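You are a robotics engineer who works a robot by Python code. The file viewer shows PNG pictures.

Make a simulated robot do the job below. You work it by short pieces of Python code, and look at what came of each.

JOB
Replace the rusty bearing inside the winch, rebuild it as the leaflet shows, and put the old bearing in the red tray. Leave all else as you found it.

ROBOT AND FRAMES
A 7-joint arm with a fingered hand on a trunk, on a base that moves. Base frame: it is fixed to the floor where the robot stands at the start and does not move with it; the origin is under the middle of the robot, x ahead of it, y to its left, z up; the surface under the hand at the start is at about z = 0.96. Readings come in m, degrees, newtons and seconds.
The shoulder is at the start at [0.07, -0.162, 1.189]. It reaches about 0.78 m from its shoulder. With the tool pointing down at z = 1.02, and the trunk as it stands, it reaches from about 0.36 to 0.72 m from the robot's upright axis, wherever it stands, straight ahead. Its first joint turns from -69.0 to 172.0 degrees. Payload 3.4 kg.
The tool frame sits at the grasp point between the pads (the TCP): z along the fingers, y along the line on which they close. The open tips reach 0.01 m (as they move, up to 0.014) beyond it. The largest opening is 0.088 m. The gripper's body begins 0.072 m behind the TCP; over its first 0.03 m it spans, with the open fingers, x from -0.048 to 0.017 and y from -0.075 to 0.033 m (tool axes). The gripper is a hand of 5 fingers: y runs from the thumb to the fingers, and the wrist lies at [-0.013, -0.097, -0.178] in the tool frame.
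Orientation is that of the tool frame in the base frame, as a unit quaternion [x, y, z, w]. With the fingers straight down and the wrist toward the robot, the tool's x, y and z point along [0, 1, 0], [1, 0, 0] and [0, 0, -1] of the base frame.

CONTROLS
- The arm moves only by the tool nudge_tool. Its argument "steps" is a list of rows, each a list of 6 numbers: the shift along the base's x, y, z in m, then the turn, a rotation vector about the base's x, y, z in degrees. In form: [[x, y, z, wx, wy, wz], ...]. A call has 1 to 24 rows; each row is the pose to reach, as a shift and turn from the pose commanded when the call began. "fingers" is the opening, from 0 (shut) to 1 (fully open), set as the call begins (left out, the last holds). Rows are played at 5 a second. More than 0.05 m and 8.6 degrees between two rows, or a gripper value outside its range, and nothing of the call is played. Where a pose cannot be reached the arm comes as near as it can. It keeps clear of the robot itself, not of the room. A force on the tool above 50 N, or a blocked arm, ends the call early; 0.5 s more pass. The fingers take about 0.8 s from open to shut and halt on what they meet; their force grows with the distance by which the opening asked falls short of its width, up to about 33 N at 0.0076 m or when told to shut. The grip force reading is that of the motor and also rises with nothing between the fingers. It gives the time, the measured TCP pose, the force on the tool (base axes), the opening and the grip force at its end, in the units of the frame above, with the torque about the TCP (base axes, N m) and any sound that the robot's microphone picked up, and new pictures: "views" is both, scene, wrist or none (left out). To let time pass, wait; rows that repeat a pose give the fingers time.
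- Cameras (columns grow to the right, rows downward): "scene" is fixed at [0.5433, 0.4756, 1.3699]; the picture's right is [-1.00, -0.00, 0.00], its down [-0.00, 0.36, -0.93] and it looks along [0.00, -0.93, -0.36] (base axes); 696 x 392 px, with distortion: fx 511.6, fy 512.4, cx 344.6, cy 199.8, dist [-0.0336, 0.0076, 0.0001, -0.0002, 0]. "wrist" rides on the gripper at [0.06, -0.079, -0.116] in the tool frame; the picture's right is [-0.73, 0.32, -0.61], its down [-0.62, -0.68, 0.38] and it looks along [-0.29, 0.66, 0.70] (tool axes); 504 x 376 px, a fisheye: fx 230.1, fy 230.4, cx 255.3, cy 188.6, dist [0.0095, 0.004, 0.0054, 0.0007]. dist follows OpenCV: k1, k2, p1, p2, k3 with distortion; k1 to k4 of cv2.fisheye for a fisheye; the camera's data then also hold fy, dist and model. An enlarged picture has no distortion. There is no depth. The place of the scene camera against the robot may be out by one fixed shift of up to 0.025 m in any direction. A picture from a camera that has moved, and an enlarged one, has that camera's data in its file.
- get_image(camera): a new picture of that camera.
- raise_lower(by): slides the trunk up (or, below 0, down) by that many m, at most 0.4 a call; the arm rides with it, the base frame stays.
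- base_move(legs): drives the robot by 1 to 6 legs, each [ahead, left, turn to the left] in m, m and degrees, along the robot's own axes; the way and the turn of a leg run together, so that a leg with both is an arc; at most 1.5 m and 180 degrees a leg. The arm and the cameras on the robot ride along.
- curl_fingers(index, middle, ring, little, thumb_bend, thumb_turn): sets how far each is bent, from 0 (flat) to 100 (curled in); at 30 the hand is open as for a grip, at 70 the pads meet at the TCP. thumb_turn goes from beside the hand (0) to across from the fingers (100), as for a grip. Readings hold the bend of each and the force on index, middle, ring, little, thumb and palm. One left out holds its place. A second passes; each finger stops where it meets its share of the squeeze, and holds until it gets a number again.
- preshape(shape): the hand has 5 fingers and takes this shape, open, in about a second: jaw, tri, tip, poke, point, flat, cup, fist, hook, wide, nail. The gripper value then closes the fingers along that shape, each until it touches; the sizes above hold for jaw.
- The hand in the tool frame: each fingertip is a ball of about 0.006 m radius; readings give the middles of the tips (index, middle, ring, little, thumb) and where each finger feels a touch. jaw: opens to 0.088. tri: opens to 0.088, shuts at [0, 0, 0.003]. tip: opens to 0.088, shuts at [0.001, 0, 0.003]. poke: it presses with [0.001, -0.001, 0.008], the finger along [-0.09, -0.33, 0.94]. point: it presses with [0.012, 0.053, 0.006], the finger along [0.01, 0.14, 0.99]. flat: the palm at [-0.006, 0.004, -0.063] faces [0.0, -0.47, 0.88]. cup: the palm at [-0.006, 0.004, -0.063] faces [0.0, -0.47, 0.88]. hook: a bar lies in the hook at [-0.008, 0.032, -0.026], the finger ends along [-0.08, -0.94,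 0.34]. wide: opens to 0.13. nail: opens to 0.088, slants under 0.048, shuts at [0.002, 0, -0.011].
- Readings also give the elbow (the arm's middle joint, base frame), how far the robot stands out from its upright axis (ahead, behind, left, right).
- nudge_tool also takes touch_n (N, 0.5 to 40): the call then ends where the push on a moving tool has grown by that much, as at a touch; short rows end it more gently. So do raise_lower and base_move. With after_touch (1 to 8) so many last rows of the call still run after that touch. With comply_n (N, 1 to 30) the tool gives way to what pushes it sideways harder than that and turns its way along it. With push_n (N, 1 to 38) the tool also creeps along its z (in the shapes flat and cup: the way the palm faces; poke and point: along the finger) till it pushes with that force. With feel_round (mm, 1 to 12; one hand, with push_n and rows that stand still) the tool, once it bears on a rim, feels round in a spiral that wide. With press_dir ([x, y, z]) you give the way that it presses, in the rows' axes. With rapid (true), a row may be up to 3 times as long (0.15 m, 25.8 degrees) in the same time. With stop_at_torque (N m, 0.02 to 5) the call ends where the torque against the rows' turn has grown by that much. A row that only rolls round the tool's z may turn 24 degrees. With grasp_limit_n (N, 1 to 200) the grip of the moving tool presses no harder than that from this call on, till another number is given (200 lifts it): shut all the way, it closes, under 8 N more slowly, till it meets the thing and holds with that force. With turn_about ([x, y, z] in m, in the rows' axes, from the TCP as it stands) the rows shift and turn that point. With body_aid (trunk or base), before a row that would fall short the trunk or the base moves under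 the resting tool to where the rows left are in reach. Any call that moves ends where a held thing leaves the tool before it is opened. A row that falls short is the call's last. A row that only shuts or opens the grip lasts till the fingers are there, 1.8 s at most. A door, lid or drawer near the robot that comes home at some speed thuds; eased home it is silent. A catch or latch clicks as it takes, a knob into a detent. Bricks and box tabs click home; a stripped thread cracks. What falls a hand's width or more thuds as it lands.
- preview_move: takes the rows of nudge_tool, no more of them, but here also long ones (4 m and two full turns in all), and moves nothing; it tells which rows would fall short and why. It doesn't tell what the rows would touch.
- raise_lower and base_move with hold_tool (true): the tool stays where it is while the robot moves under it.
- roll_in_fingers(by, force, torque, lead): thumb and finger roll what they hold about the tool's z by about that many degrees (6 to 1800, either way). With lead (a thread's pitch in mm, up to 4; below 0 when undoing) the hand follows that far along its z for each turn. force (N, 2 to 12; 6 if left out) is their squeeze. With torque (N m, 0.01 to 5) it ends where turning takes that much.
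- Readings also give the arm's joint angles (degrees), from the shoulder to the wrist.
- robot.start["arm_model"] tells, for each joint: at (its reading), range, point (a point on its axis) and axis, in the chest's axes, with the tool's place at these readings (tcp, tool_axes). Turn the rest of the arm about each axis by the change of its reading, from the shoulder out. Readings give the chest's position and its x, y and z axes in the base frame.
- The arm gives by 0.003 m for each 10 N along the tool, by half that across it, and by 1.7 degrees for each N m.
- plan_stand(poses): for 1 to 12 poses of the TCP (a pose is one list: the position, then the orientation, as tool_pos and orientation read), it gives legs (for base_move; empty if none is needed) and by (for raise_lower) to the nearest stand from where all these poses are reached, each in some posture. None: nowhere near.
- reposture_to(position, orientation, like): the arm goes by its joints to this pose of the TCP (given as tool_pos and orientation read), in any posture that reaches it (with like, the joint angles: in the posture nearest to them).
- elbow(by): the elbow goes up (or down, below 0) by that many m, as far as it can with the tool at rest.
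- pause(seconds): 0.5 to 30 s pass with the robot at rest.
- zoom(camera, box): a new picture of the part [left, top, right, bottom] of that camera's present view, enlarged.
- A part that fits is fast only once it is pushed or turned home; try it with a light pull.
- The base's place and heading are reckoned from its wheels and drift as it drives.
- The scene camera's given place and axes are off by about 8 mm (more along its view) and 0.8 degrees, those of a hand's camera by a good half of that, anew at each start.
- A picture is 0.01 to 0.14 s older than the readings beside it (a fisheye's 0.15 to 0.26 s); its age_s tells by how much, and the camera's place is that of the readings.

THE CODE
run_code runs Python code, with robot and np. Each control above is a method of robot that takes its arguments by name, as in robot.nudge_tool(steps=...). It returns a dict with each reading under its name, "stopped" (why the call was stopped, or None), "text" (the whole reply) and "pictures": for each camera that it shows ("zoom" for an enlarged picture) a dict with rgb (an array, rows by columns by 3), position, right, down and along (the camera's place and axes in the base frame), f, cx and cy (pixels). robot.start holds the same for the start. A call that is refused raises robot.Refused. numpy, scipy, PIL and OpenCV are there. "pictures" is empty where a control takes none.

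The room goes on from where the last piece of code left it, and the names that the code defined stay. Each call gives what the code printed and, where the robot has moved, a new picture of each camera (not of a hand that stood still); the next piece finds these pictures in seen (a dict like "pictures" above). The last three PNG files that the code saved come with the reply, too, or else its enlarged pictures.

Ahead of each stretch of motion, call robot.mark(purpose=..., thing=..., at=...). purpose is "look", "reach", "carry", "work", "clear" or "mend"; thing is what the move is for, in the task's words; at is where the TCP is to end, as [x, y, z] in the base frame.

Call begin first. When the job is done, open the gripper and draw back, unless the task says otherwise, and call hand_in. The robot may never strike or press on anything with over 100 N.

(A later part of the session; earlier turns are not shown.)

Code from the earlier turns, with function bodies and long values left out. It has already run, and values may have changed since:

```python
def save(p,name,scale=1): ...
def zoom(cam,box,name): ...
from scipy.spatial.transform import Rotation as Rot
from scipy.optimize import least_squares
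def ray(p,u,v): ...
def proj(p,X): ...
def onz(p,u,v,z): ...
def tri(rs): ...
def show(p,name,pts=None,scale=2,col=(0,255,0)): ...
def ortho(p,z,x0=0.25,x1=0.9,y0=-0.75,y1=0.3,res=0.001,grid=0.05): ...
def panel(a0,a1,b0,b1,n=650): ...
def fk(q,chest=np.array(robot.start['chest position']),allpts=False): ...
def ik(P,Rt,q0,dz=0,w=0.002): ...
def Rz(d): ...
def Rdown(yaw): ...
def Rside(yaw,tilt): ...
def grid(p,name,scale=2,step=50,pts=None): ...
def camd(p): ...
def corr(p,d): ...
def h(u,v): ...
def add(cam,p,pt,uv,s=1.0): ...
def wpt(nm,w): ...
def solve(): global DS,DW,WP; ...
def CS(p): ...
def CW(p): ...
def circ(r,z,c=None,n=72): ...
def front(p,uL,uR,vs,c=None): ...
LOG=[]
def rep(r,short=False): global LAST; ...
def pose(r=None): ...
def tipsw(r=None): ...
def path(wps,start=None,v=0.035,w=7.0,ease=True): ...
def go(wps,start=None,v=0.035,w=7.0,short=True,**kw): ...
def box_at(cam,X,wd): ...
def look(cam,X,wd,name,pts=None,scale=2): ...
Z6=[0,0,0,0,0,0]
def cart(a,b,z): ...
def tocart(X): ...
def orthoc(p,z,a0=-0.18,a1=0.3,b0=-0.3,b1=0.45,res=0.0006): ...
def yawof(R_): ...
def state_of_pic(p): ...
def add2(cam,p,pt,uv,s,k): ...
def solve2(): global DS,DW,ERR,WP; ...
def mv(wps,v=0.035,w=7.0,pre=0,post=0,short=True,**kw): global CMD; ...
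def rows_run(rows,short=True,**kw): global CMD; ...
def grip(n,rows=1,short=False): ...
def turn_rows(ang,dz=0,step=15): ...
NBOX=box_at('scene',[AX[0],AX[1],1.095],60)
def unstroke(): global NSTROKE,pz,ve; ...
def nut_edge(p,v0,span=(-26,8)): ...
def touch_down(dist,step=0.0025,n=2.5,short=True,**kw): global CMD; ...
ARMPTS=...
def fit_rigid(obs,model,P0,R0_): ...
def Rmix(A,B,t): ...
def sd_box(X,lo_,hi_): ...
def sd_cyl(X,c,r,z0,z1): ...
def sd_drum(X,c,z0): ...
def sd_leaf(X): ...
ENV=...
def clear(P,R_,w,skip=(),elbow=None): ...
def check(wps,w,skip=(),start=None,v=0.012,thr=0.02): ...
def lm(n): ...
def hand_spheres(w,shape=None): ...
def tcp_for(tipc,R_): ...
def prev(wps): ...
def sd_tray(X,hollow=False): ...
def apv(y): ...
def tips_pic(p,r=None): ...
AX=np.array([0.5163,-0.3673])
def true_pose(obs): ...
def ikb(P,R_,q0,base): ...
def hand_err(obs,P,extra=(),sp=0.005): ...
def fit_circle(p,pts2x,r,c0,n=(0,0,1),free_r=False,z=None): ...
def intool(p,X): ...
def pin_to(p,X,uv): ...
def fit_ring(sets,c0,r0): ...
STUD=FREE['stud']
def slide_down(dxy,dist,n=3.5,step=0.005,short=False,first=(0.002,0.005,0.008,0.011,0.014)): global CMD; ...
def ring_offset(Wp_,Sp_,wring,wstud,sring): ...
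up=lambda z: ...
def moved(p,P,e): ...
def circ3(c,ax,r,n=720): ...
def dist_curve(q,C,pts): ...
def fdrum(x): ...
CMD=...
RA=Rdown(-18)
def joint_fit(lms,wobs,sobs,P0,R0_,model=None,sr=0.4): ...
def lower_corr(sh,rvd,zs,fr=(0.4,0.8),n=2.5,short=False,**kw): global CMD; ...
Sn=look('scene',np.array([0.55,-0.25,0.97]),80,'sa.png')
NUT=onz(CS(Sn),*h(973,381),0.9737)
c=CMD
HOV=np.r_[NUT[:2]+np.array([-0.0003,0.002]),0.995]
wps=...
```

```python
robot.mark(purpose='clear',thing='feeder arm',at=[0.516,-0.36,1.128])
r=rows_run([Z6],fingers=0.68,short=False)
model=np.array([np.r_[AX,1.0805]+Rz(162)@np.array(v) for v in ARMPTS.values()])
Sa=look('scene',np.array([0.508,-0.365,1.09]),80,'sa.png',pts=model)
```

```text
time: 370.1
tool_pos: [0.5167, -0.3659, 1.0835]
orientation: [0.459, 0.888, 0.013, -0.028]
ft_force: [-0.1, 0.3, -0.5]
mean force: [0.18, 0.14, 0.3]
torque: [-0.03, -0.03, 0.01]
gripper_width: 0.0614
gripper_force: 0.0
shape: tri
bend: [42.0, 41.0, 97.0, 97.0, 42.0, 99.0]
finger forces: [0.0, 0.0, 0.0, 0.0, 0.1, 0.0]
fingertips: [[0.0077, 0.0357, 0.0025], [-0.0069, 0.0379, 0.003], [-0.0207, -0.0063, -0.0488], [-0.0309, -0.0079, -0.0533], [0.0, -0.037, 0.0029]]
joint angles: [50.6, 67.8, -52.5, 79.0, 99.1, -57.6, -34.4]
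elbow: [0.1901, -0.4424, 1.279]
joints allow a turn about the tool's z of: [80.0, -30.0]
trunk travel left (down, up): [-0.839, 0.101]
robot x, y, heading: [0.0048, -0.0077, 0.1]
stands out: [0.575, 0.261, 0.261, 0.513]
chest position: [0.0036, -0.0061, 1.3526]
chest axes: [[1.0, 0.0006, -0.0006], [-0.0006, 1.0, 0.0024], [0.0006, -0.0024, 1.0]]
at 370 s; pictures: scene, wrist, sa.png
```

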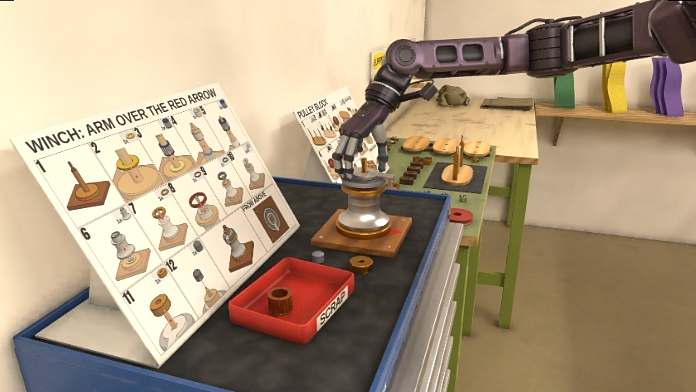

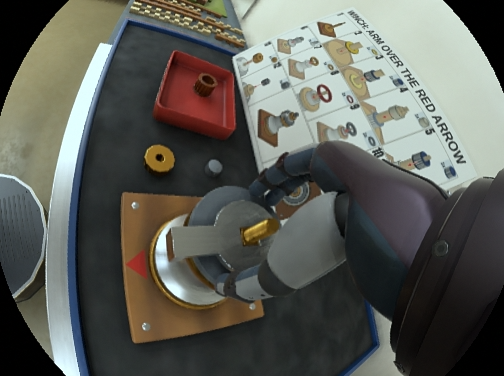

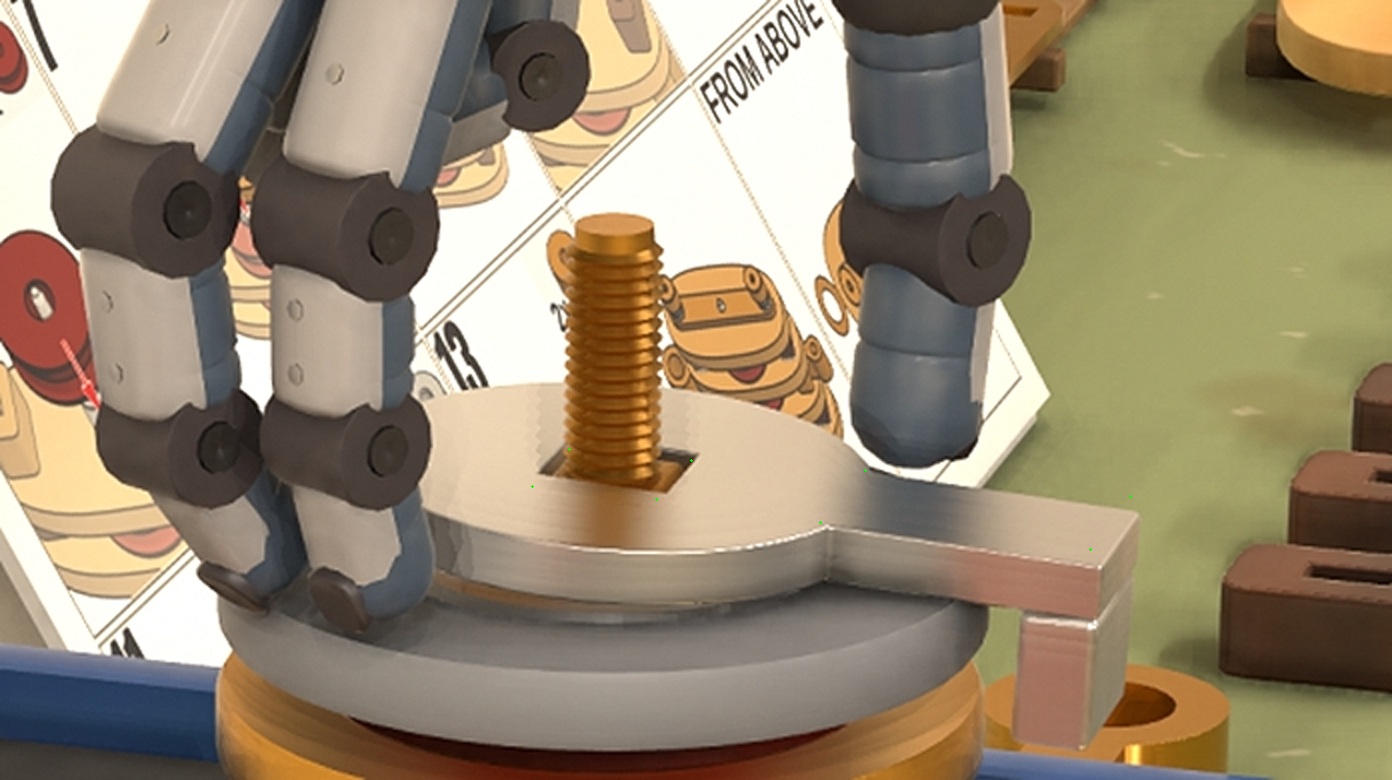

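```python
robot.mark(purpose='reach',thing='brass nut',at=[0.524,-0.243,0.972])
r=mv(wps,w=7.5,short=False)
Sa=look('scene',np.array([0.53,-0.245,0.985]),90,'sa.png')
Wa=look('wrist',np.array([0.515,-0.255,0.975]),220,'wa.png')
S1=look('scene',np.array([0.508,-0.365,1.09]),80,'s1.png',pts=model)
```

```text
time: 373.5
tool_pos: [0.5255, -0.2422, 0.9934]
orientation: [0.809, 0.588, -0.002, -0.001]
ft_force: [-0.3, 0.2, -0.1]
torque: [-0.02, 0.01, -0.02]
gripper_width: 0.0605
gripper_force: 0.0
shape: tri
bend: [42.0, 43.0, 95.0, 96.0, 42.0, 99.0]
finger forces: [0.1, 0.0, 0.1, 0.0, 0.0, 0.0]
fingertips: [[0.0077, 0.0357, 0.0025], [-0.0069, 0.0359, 0.0031], [-0.0212, -0.0072, -0.0464], [-0.0301, -0.0064, -0.0521], [0.0, -0.037, 0.0029]]
joint angles: [50.2, 52.7, -72.0, 102.1, 28.0, -68.3, 75.6]
elbow: [0.2391, -0.3951, 1.2292]
joints allow a turn about the tool's z of: [20.0, -50.0]
trunk travel left (down, up): [-0.839, 0.101]
robot x, y, heading: [0.0048, -0.0077, 0.1]
stands out: [0.581, 0.261, 0.261, 0.465]
chest position: [0.0035, -0.0055, 1.3534]
chest axes: [[1.0, 0.0006, -0.0007], [-0.0006, 1.0, 0.0019], [0.0007, -0.0019, 1.0]]
at 374 s; pictures: scene, wrist, sa.png, wa.png, s1.png
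```

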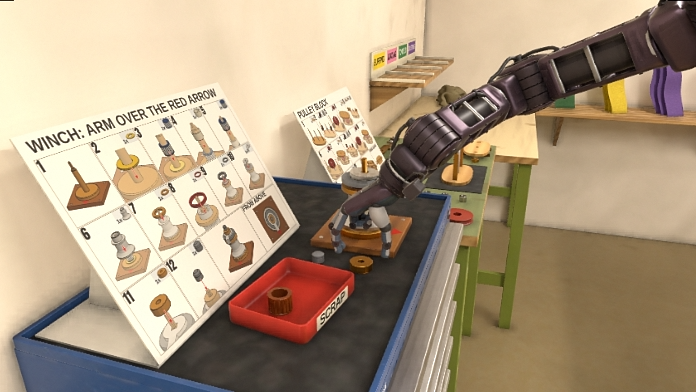

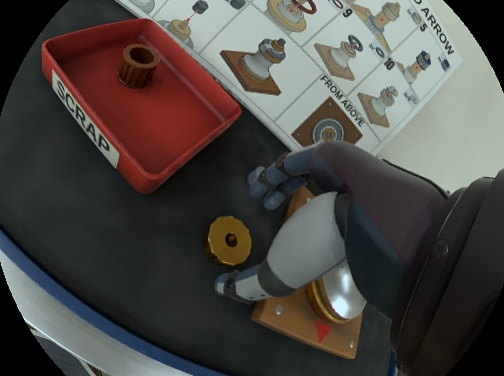

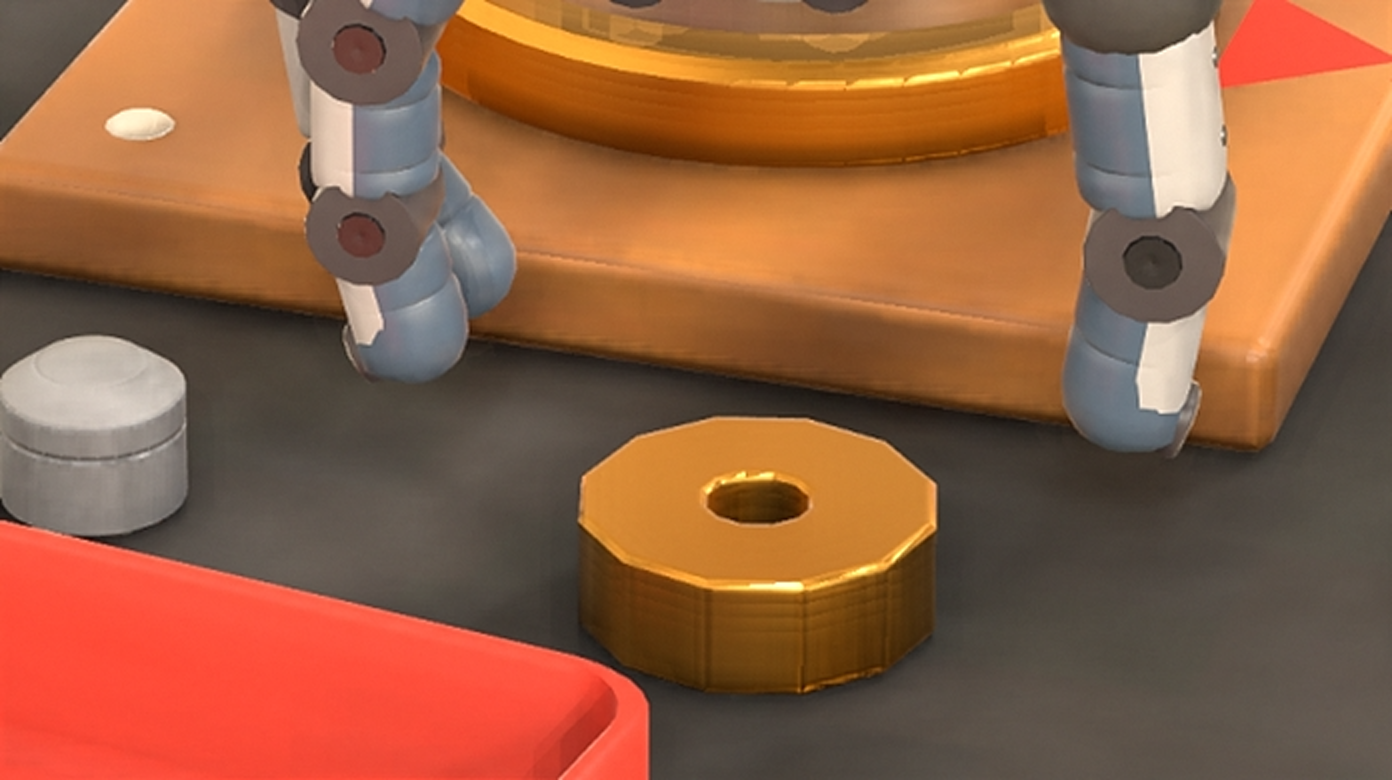

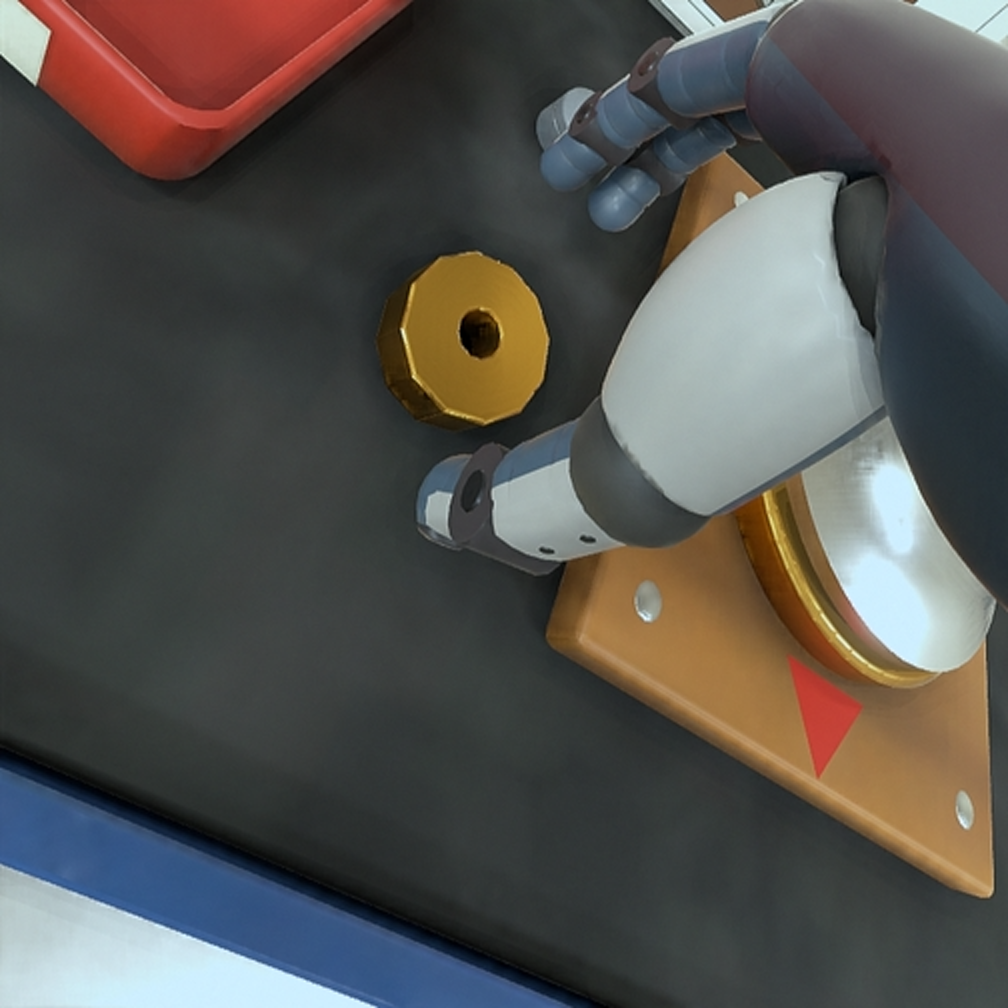

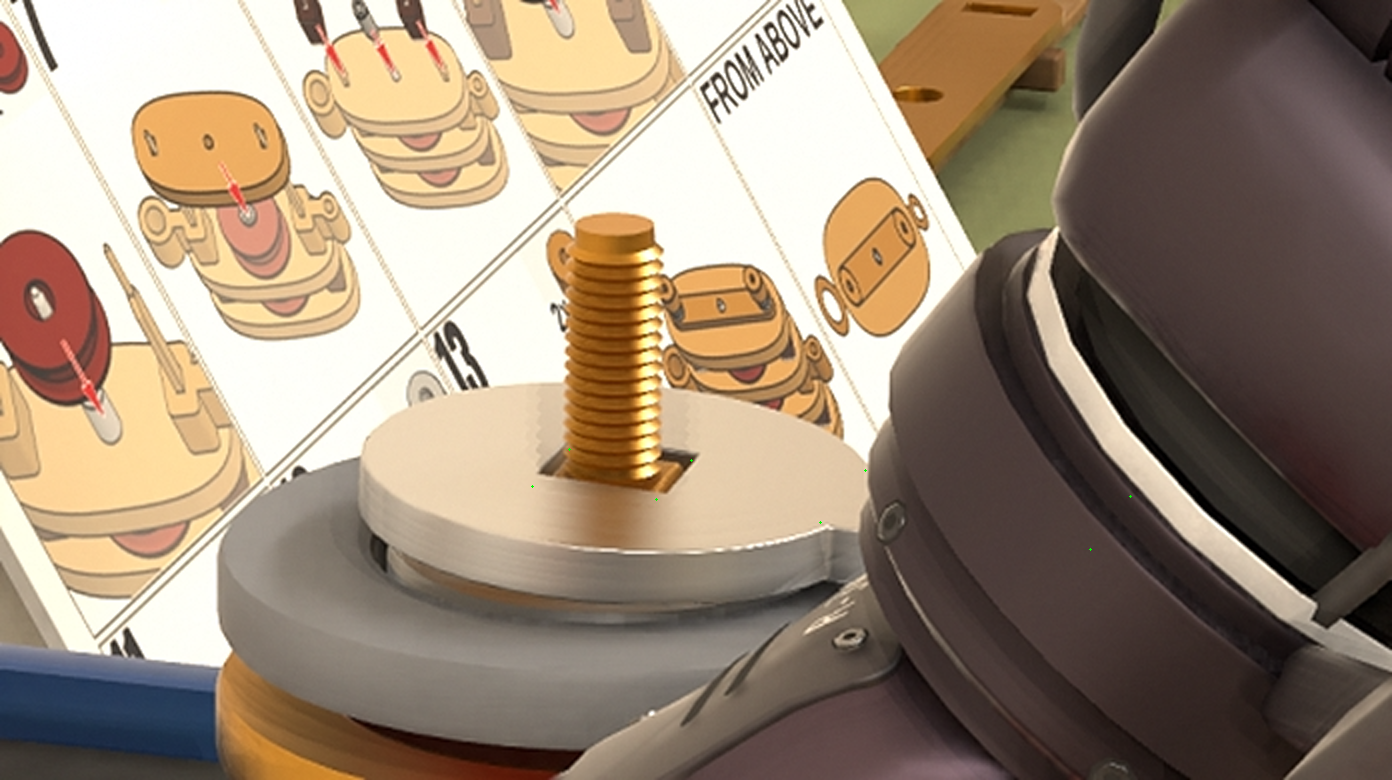

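```python
Pn,Rn=state_of_pic(Wa); Tp=tips_pic(Wa)
obs=[(Wa,'B',(648,602)),(Wa,'C',(964,809)),(Wa,'tip',(818,779)),(Wa,'ar1',(788,654)),(Wa,'ar2',(863,706)),(Wa,NUT,(480,332))]
e=hand_err(obs,Pn,extra=[(Sa,Tp[0],(416,330)),(Sa,Tp[1],(467,265)),(Sa,Tp[4],(1120,396))]); qw=moved(Wa,Pn,e)
Pt=Pn+e[:3]; print('true',Pt,'CMD',CMD[0])
print(tri([ray(qw,*h(480,332)),ray(CS(Sa),*h(757,498))]))
for w_,s_ in (((565,167),(416,330)),((612,208),(467,265))): print(tri([ray(qw,*h(*w_)),ray(CS(Sa),*h(*s_))]))
```

```text
err mm [-2.82 -0.67 -1.37] deg [-0.79  0.05 -0.13] res [ 2.2 -1.8  1.8  1.3 -0.8 -0.1 -0.8 -0.9 -0.8 -1.   2.5 -4.6 -1.4 -3.  -5.5  1.1  1.3 -0.9]
true [ 0.5231 -0.2444  0.9935] CMD [ 0.5239 -0.241   0.995 ]
(array([ 0.5237, -0.2432,  0.9731]), [0.0006471506821635213, 0.0006471506821632672])
(array([ 0.5593, -0.2482,  0.9905]), [0.00019120875857480362, 0.00019120875857495898])
(array([ 0.5542, -0.2622,  0.991 ]), [0.00023977868055420734, 0.00023977868055422057])
at 374 s; pictures: none, as the robot has not moved
```

```python
r=mv([(CMD[0]+np.array([0.0015,0.0005,-0.011]),None),(CMD[0]+np.array([0.0016,0.0006,-0.0215]),None)],v=0.007)
r=grip(10,rows=2)
Sa=look('scene',np.array([0.53,-0.245,0.98]),80,'sa.png')
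Wa=look('wrist',np.array([0.524,-0.245,0.974]),170,'wa.png')
```

```text
t 374.8 pos [0.5278, -0.2411, 0.9733] F [-0.4, 0.3, -0.9] T [-0.01, -0.01, 0.03] w 0.0605 ff [0.0, 0.0, 0.0, 0.0, 0.0, 0.0] stop None
time: 377.1
tool_pos: [0.5279, -0.2413, 0.9732]
orientation: [0.809, 0.588, -0.002, -0.001]
ft_force: [1.3, 0.5, 0.0]
mean force: [0.01, 0.07, 0.22]
torque: [-0.01, 0.0, 0.0]
gripper_width: 0.0295
gripper_force: 9.7
shape: tri
bend: [58.0, 57.0, 100.0, 100.0, 55.0, 100.0]
finger forces: [5.1, 4.6, 0.1, 0.0, 9.1, 0.0]
fingertips: [[0.0073, 0.0186, 0.0032], [-0.0068, 0.0196, 0.0029], [-0.0211, -0.0058, -0.0516], [-0.0299, -0.0074, -0.0562], [-0.0004, -0.0232, 0.0037]]
touch: [[0.0071, 0.0157, 0.0026], [-0.0054, 0.0173, 0.0029], -, -, [0.0004, -0.0193, 0.0027]]
joint angles: [48.3, 51.1, -72.3, 98.9, 25.9, -65.8, 76.1]
elbow: [0.2389, -0.3878, 1.2187]
joints allow a turn about the tool's z of: [20.0, -50.0]
trunk travel left (down, up): [-0.839, 0.101]
robot x, y, heading: [0.0048, -0.0077, 0.1]
stands out: [0.574, 0.261, 0.261, 0.459]
chest position: [0.0035, -0.0054, 1.3534]
chest axes: [[1.0, 0.0006, -0.0007], [-0.0006, 1.0, 0.0018], [0.0007, -0.0018, 1.0]]
at 377 s; pictures: scene, wrist, sa.png, wa.png
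```

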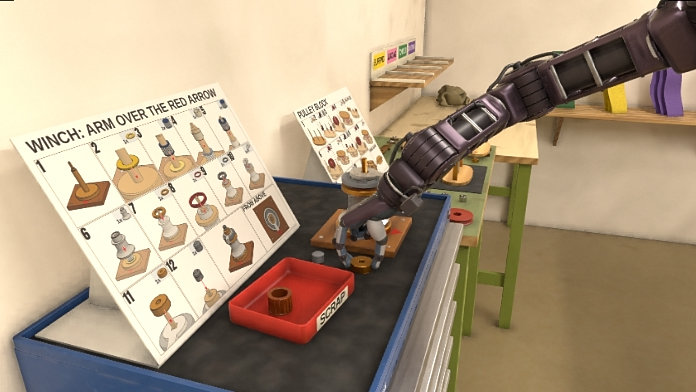

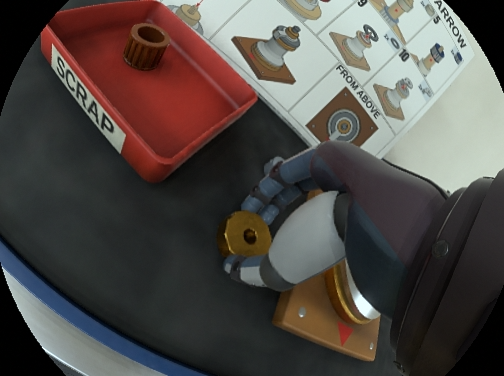

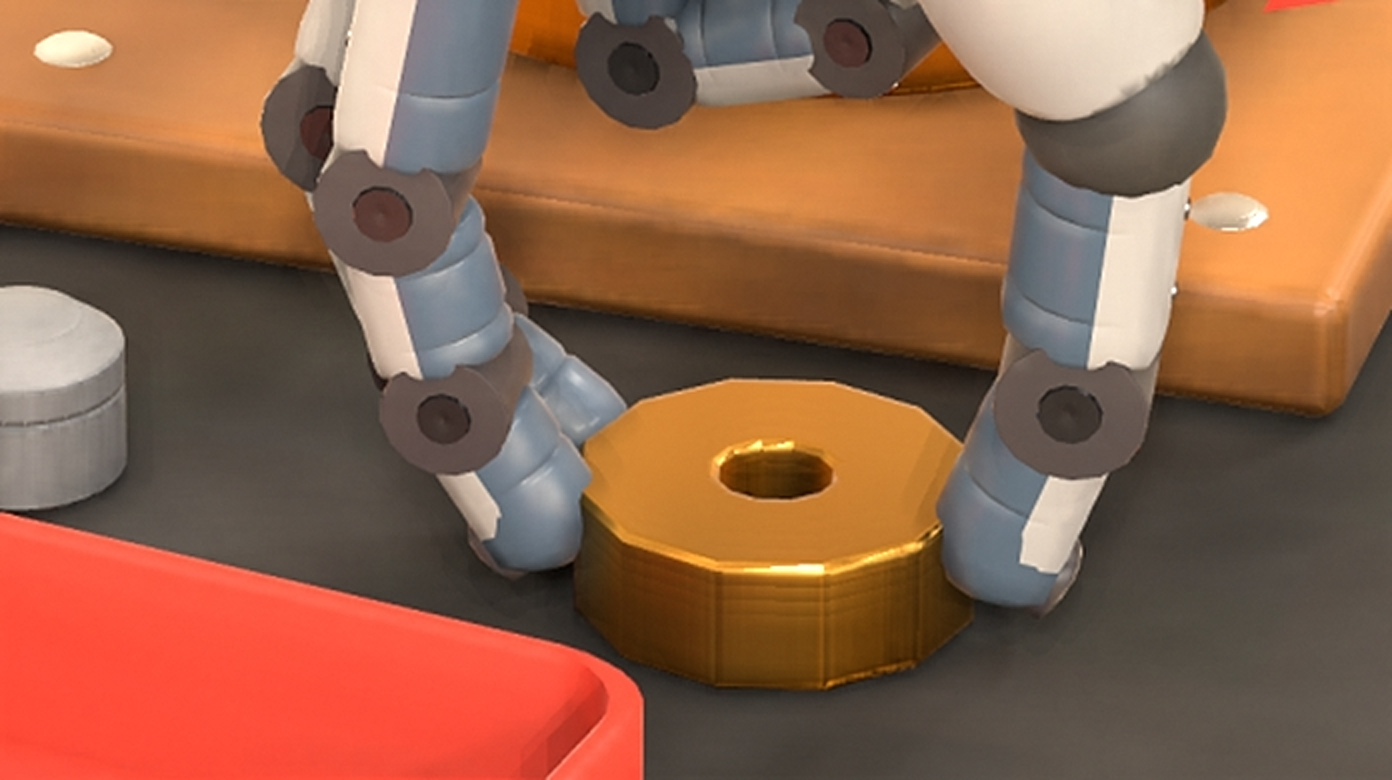

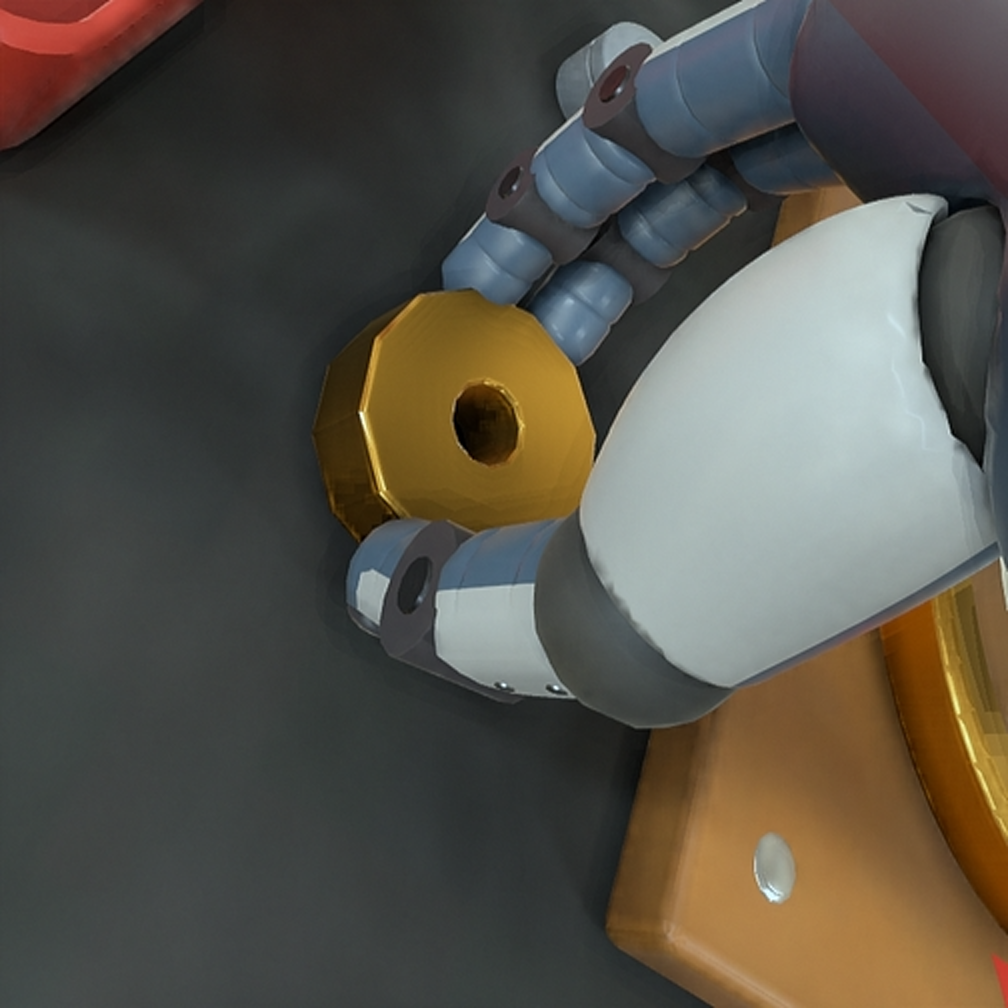

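```python
c=CMD; RN=Rdown(58)
HOV=np.r_[STUD[:2]+0.0012*apv(58),1.1225]
wps=[(c[0]+up(0.015),None,0.01),(c[0]+np.array([-0.001,-0.004,0.08]),None,0.03),(cart(-0.024,0.095,1.115),Rmix(RA,RN,0.1),0.03),(cart(-0.012,0.05,1.138),Rmix(RA,RN,0.5),0.02),(np.r_[HOV[:2],1.133],Rmix(RA,RN,0.97),0.018),(HOV,RN,0.006)]
check(wps,0.036,skip=('nut','cart'),thr=0.025); print(len(path(wps,c,w=7.5)))
pv=robot.preview_move(steps=path(wps,c,w=7.5))['text'].split('finger')[0]; print(pv)
assert 'every row' in pv
robot.mark(purpose='carry',thing='brass nut',at=[0.516,-0.367,1.099])
r=mv(wps,w=7.5,short=False)
Sa=look('scene',np.array([0.514,-0.365,1.105]),70,'sa.png')
Wa=look('wrist',np.array([0.516,-0.367,1.11]),130,'wa.png')
Wb=look('wrist',np.array([0.50,-0.37,1.0]),200,'wb.png')
```

```text
Traceback (most recent call last):
  File "code121", line 2, in <module>
    HOV=np.r_[STUD[:2]+0.0012*apv(58),1.1225]
              ~~~~~~~~^~~~~~~~~~~~~~~
ValueError: operands could not be broadcast together with shapes (2,) (3,)
at 377 s; pictures: none, as the robot has not moved
```

```python
c=CMD; RN=Rdown(58)
HOV=np.r_[STUD[:2]+0.0012*apv(58)[:2],1.1225]
wps=[(c[0]+up(0.015),None,0.01),(c[0]+np.array([-0.001,-0.004,0.08]),None,0.03),(cart(-0.024,0.095,1.115),Rmix(RA,RN,0.1),0.03),(cart(-0.012,0.05,1.138),Rmix(RA,RN,0.5),0.02),(np.r_[HOV[:2],1.133],Rmix(RA,RN,0.97),0.018),(HOV,RN,0.006)]
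check(wps,0.036,skip=('nut','cart'),thr=0.025); print(len(path(wps,c,w=7.5)))
pv=robot.preview_move(steps=path(wps,c,w=7.5))['text'].split('finger')[0]; print(pv)
assert 'every row' in pv
robot.mark(purpose='carry',thing='brass nut',at=[0.516,-0.367,1.099])
r=mv(wps,w=7.5,short=False)
Sa=look('scene',np.array([0.514,-0.365,1.105]),70,'sa.png')
Wa=look('wrist',np.array([0.516,-0.367,1.11]),130,'wa.png')
Wb=look('wrist',np.array([0.50,-0.37,1.0]),200,'wb.png')
```

```text
{'spindle': (0.0135, 0.97)}
18
every row is in reach

time: 381.0
tool_pos: [0.5192, -0.3681, 1.1213]
orientation: [0.276, 0.961, 0.002, 0.0]
ft_force: [-0.7, -0.3, -0.8]
torque: [0.0, 0.04, -0.01]
gripper_width: 0.0291
gripper_force: 9.7
shape: tri
bend: [58.0, 57.0, 100.0, 100.0, 55.0, 100.0]
finger forces: [5.0, 4.6, 0.1, 0.0, 9.1, 0.0]
fingertips: [[0.0074, 0.019, 0.0024], [-0.0068, 0.0196, 0.0029], [-0.0215, -0.0025, -0.0555], [-0.0313, -0.0047, -0.059], [-0.0004, -0.0232, 0.0037]]
touch: [[0.0066, 0.0149, 0.003], [-0.0052, 0.0167, 0.0029], -, -, [0.0008, -0.0197, 0.0025]]
joint angles: [64.1, 65.2, -60.5, 70.1, 109.8, -71.6, -60.8]
elbow: [0.2139, -0.4332, 1.2988]
joints allow a turn about the tool's z of: [100.0, -10.0]
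trunk travel left (down, up): [-0.839, 0.101]
robot x, y, heading: [0.0048, -0.0077, 0.1]
stands out: [0.571, 0.261, 0.261, 0.514]
chest position: [0.0036, -0.0061, 1.3524]
chest axes: [[1.0, 0.0006, -0.0008], [-0.0006, 1.0, 0.0025], [0.0008, -0.0025, 1.0]]
at 381 s; pictures: scene, wrist, sa.png, wa.png, wb.png
```

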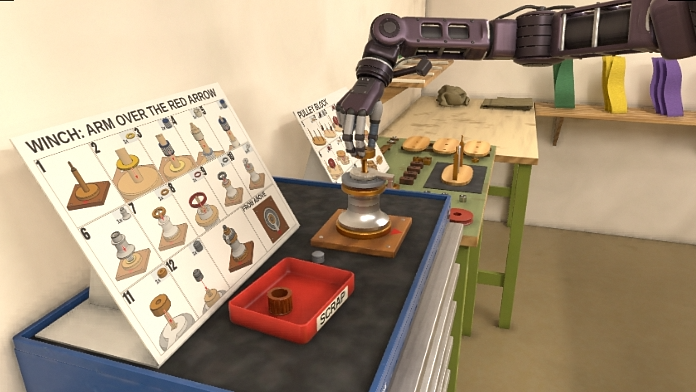

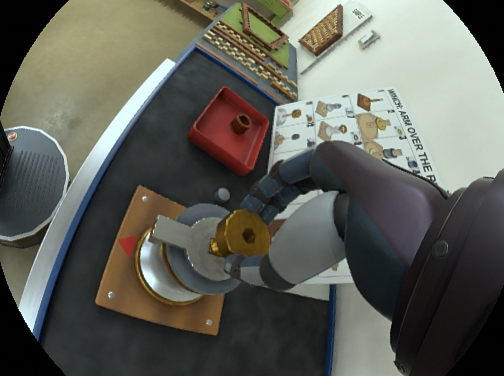

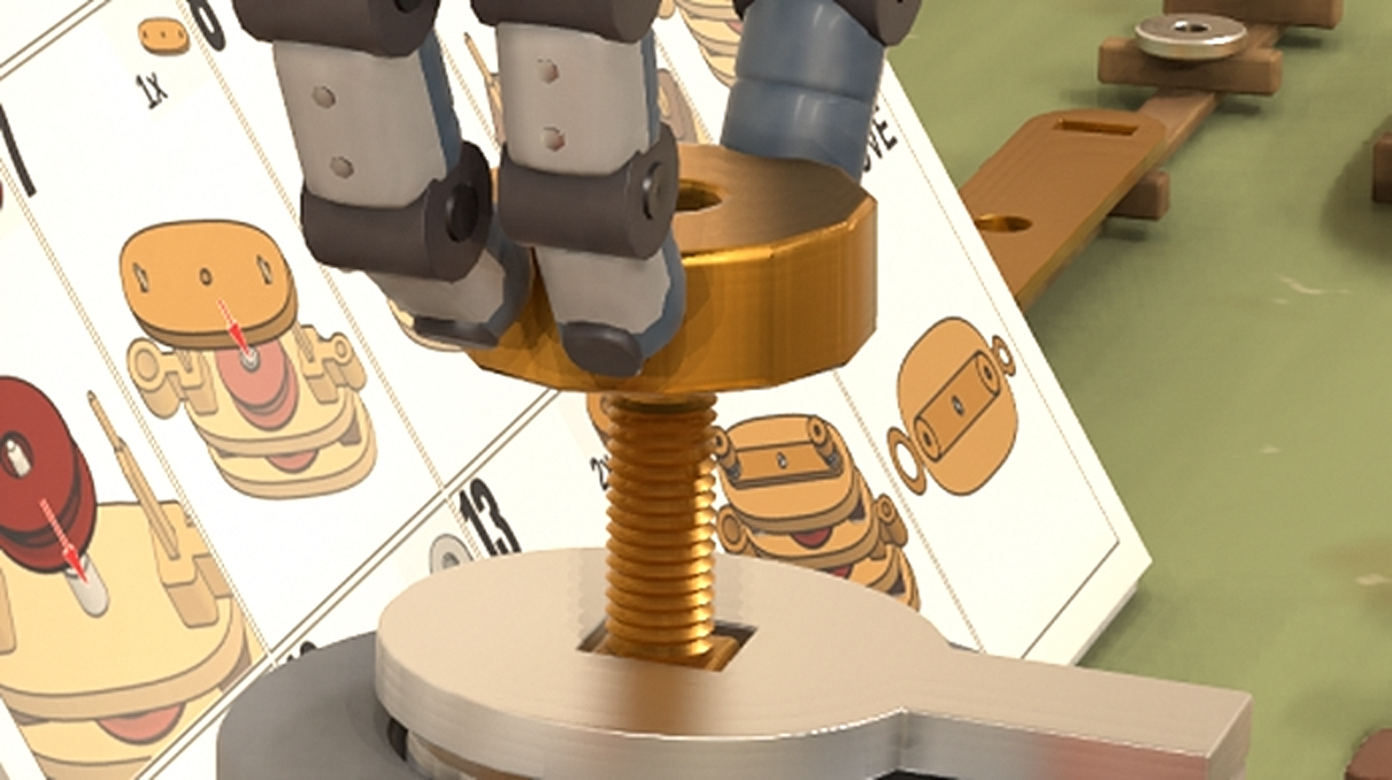

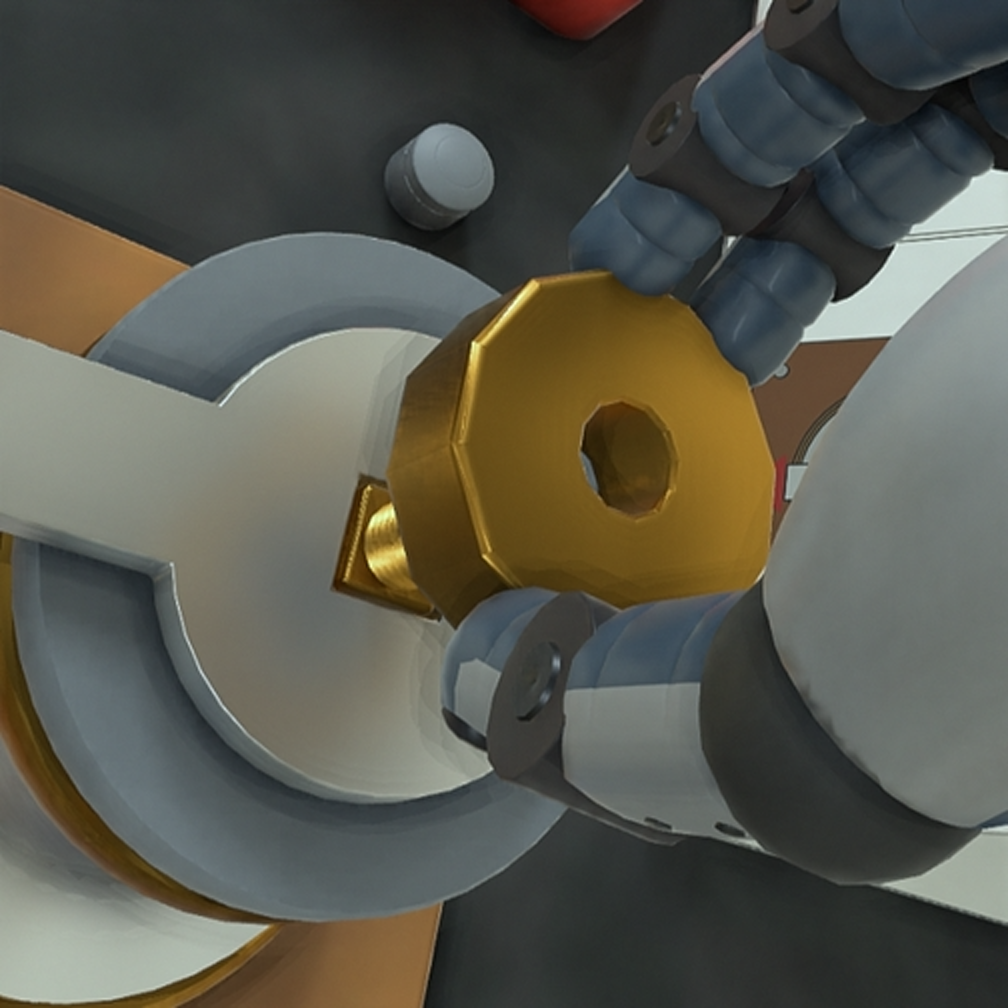

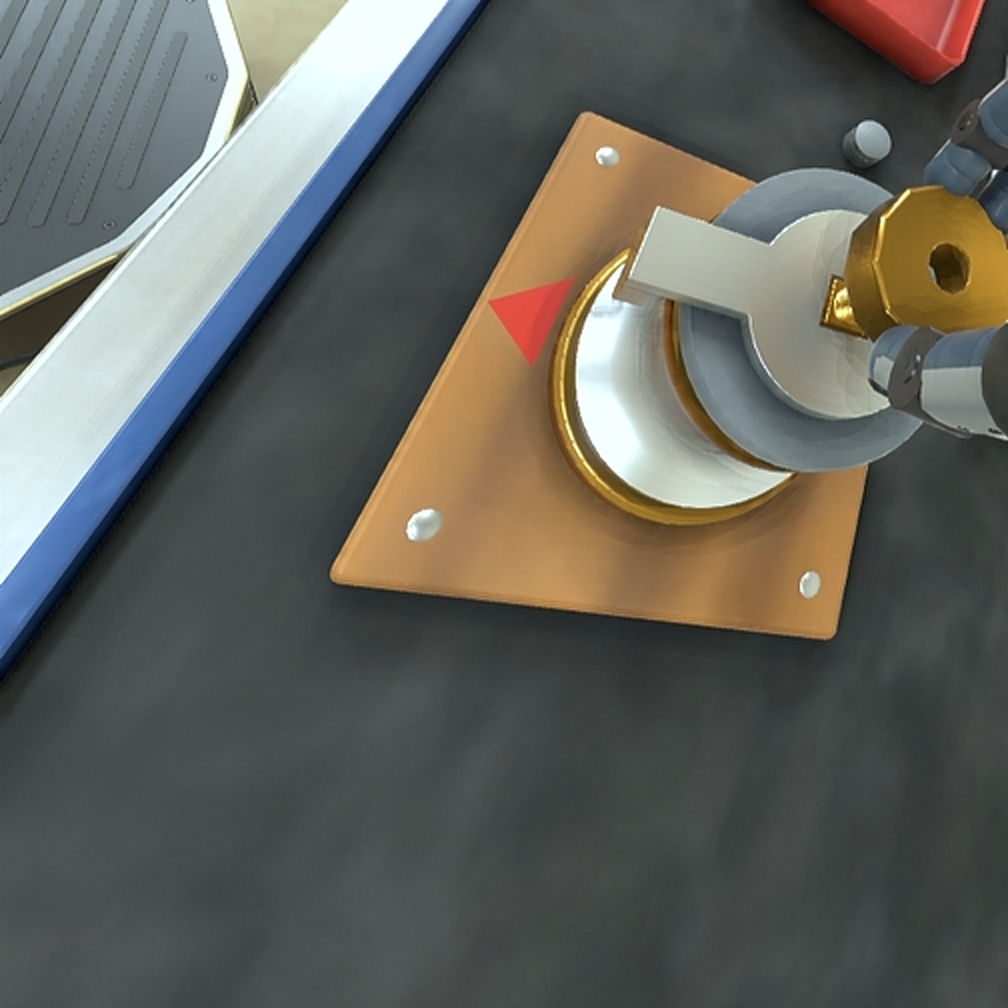

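```python
lms=[(Wb,'B',(607,156)),(Wb,'C',(424,524)),(Wb,'D',(810,584)),(Wb,'tip',(488,300)),(Wb,'ar1',(574,278)),(Wb,'ar2',(531,367))]
wo=[(Wb,'oL',(656,207)),(Wb,'oR',(628,278)),(Wa,'nL',(219,405)),(Wa,'nR',(172,565)),(Wa,'h1',(358,474)),(Wa,'h4',(331,589))]
sp={'oL':(1209,755),'oR':(1251,692),'nL':(904,709),'h1':(722,670),'h2':(579,650),'h4':(757,626)}
_lsq=least_squares
def joint_fit2(lms,wobs,sobs,P0,R0_,sr=0.4,cen=0.0004):
    model=ARMPTS; Pn,Rn=state_of_pic(lms[0][0])
    def r(x):
        e=x[:6]; R_=Rot.from_rotvec(x[9:]).as_matrix()@R0_; out=[]
        for p,n,uv in lms: out+=list((proj(moved(p,Pn,e),lm(n) if isinstance(n,str) else n)[0]-h(*uv))/0.5)
        for p,n,uv in wobs: out+=list((proj(moved(p,Pn,e),x[6:9]+R_@np.array(model[n]))[0]-h(*uv))/0.8)
        for p,n,uv in sobs: out+=list((proj(CS(p),x[6:9]+R_@np.array(model[n]))[0]-h(*uv))/1.0)
        return np.r_[out,e[:3]/0.005,e[3:]/np.radians(sr),(x[6:8]-STUD[:2])/cen]
    s=least_squares(r,np.r_[np.zeros(6),P0,0,0,0],x_scale=[1e-3]*3+[1e-2]*3+[1e-3]*3+[1e-2]*3)
    R_=Rot.from_rotvec(s.x[9:]).as_matrix()@R0_
    print('hand err',(s.x[:3]*1e3).round(1),np.degrees(s.x[3:6]).round(2),'true TCP',Pn+s.x[:3],'res',s.fun.round(1))
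    print('arm',s.x[6:9],'tilt',np.degrees(R_[:2,2]).round(2),'az',np.degrees(np.arctan2(R_[1,0],R_[0,0])).round(2))
    return Pn,s.x[:6]
Pn,e=joint_fit2(lms,wo,[(Sa,k,v) for k,v in sp.items()],np.r_[AX,1.081],Rz(162))
qw=moved(Wa,Pn,e)
X,rs=tri([ray(qw,*h(629,461)),ray(CS(Sa),*h(664,197))]); print(X,(X-STUD)*1e3,rs,CMD[0])
print((proj(CS(Sa),STUD+up(0.0165))[0]+.5)*2-.5)
# nut top corners in the wrist picture
cn=[(541,283),(480,350),(463,443),(490,548),(781,478)]
print([round(np.linalg.norm(onz(qw,*h(*q),X[2])-X),4) for q in cn])
```

```text
hand err [-2.4  2.4  1. ] [-0.3   0.14 -0.52] true TCP [ 0.5174 -0.3656  1.1237] res [ 0.9 -0.4 -0.6  0.9 -0.1  0.3 -0.4  0.9 -0.1 -0.5  0.7 -1.1  1.3  0.2  0.6  0.7 -0.9  0.8 -0.5 -1.   0.   0.6  0.4 -0.9 -0.1 -0.2 -0.2  0.1  0.4
 -0.4 -1.1  0.4  0.5 -0.3 -0.3  0.2 -0.5  0.5  0.2 -0.7  0.3 -1.3 -1.8 -0.3]
arm [ 0.5155 -0.3673  1.0816] tilt [-3.23  1.55] az 163.07
[ 0.5168 -0.3671  1.1225] [ 0.5749  0.055  16.2334] [0.0006119356733743711, 0.0006119356733744087] [ 0.5169 -0.3662  1.1225]
[665.1636 189.6059]
[np.float64(0.0183), np.float64(0.0177), np.float64(0.0173), np.float64(0.0172), np.float64(0.0198)]
at 381 s; pictures: none, as the robot has not moved
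```

```python
r=lower_corr([-0.0003,0.0],[0,0,0],[0.001,0.0025,0.004,0.0055,0.0075,0.010,0.013,0.016,0.0185,0.0205,0.022,0.0235,0.025,0.026],fr=(1,),n=2.5)
Sa=look('scene',np.array([0.514,-0.365,1.095]),70,'sa.png',pts=np.r_[circ(0.0187,1.0875,AX),circ(0.0187,1.1,AX)])
Wa=look('wrist',np.array([0.516,-0.367,1.10]),130,'wa.png')
```

```text
time: 384.2
tool_pos: [0.5198, -0.367, 1.0995]
orientation: [0.276, 0.961, 0.001, 0.001]
ft_force: [0.9, 1.7, -0.3]
torque: [0.03, -0.02, -0.01]
gripper_width: 0.0291
gripper_force: 10.2
shape: tri
bend: [58.0, 57.0, 100.0, 100.0, 55.0, 100.0]
finger forces: [5.5, 5.0, 0.1, 0.1, 8.9, 0.1]
fingertips: [[0.0074, 0.019, 0.0024], [-0.0068, 0.0196, 0.0029], [-0.0215, -0.0025, -0.0555], [-0.0313, -0.0047, -0.059], [-0.0004, -0.0232, 0.0037]]
touch: [[0.0068, 0.015, 0.0033], [-0.0055, 0.0171, 0.0028], -, -, [0.0011, -0.0192, 0.0035]]
joint angles: [61.3, 64.5, -60.4, 69.2, 110.0, -69.3, -62.7]
elbow: [0.2161, -0.4346, 1.2923]
joints allow a turn about the tool's z of: [100.0, -20.0]
trunk travel left (down, up): [-0.839, 0.101]
robot x, y, heading: [0.0048, -0.0077, 0.1]
stands out: [0.571, 0.261, 0.261, 0.513]
chest position: [0.0036, -0.0059, 1.3524]
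chest axes: [[1.0, 0.0006, -0.0008], [-0.0006, 1.0, 0.0023], [0.0008, -0.0023, 1.0]]
stopped in row 14: the force on the tool changed by as much as was asked; the commanded pose now lies on the row's line, as far along as the tool got
at 384 s; pictures: scene, wrist, sa.png, wa.png
```

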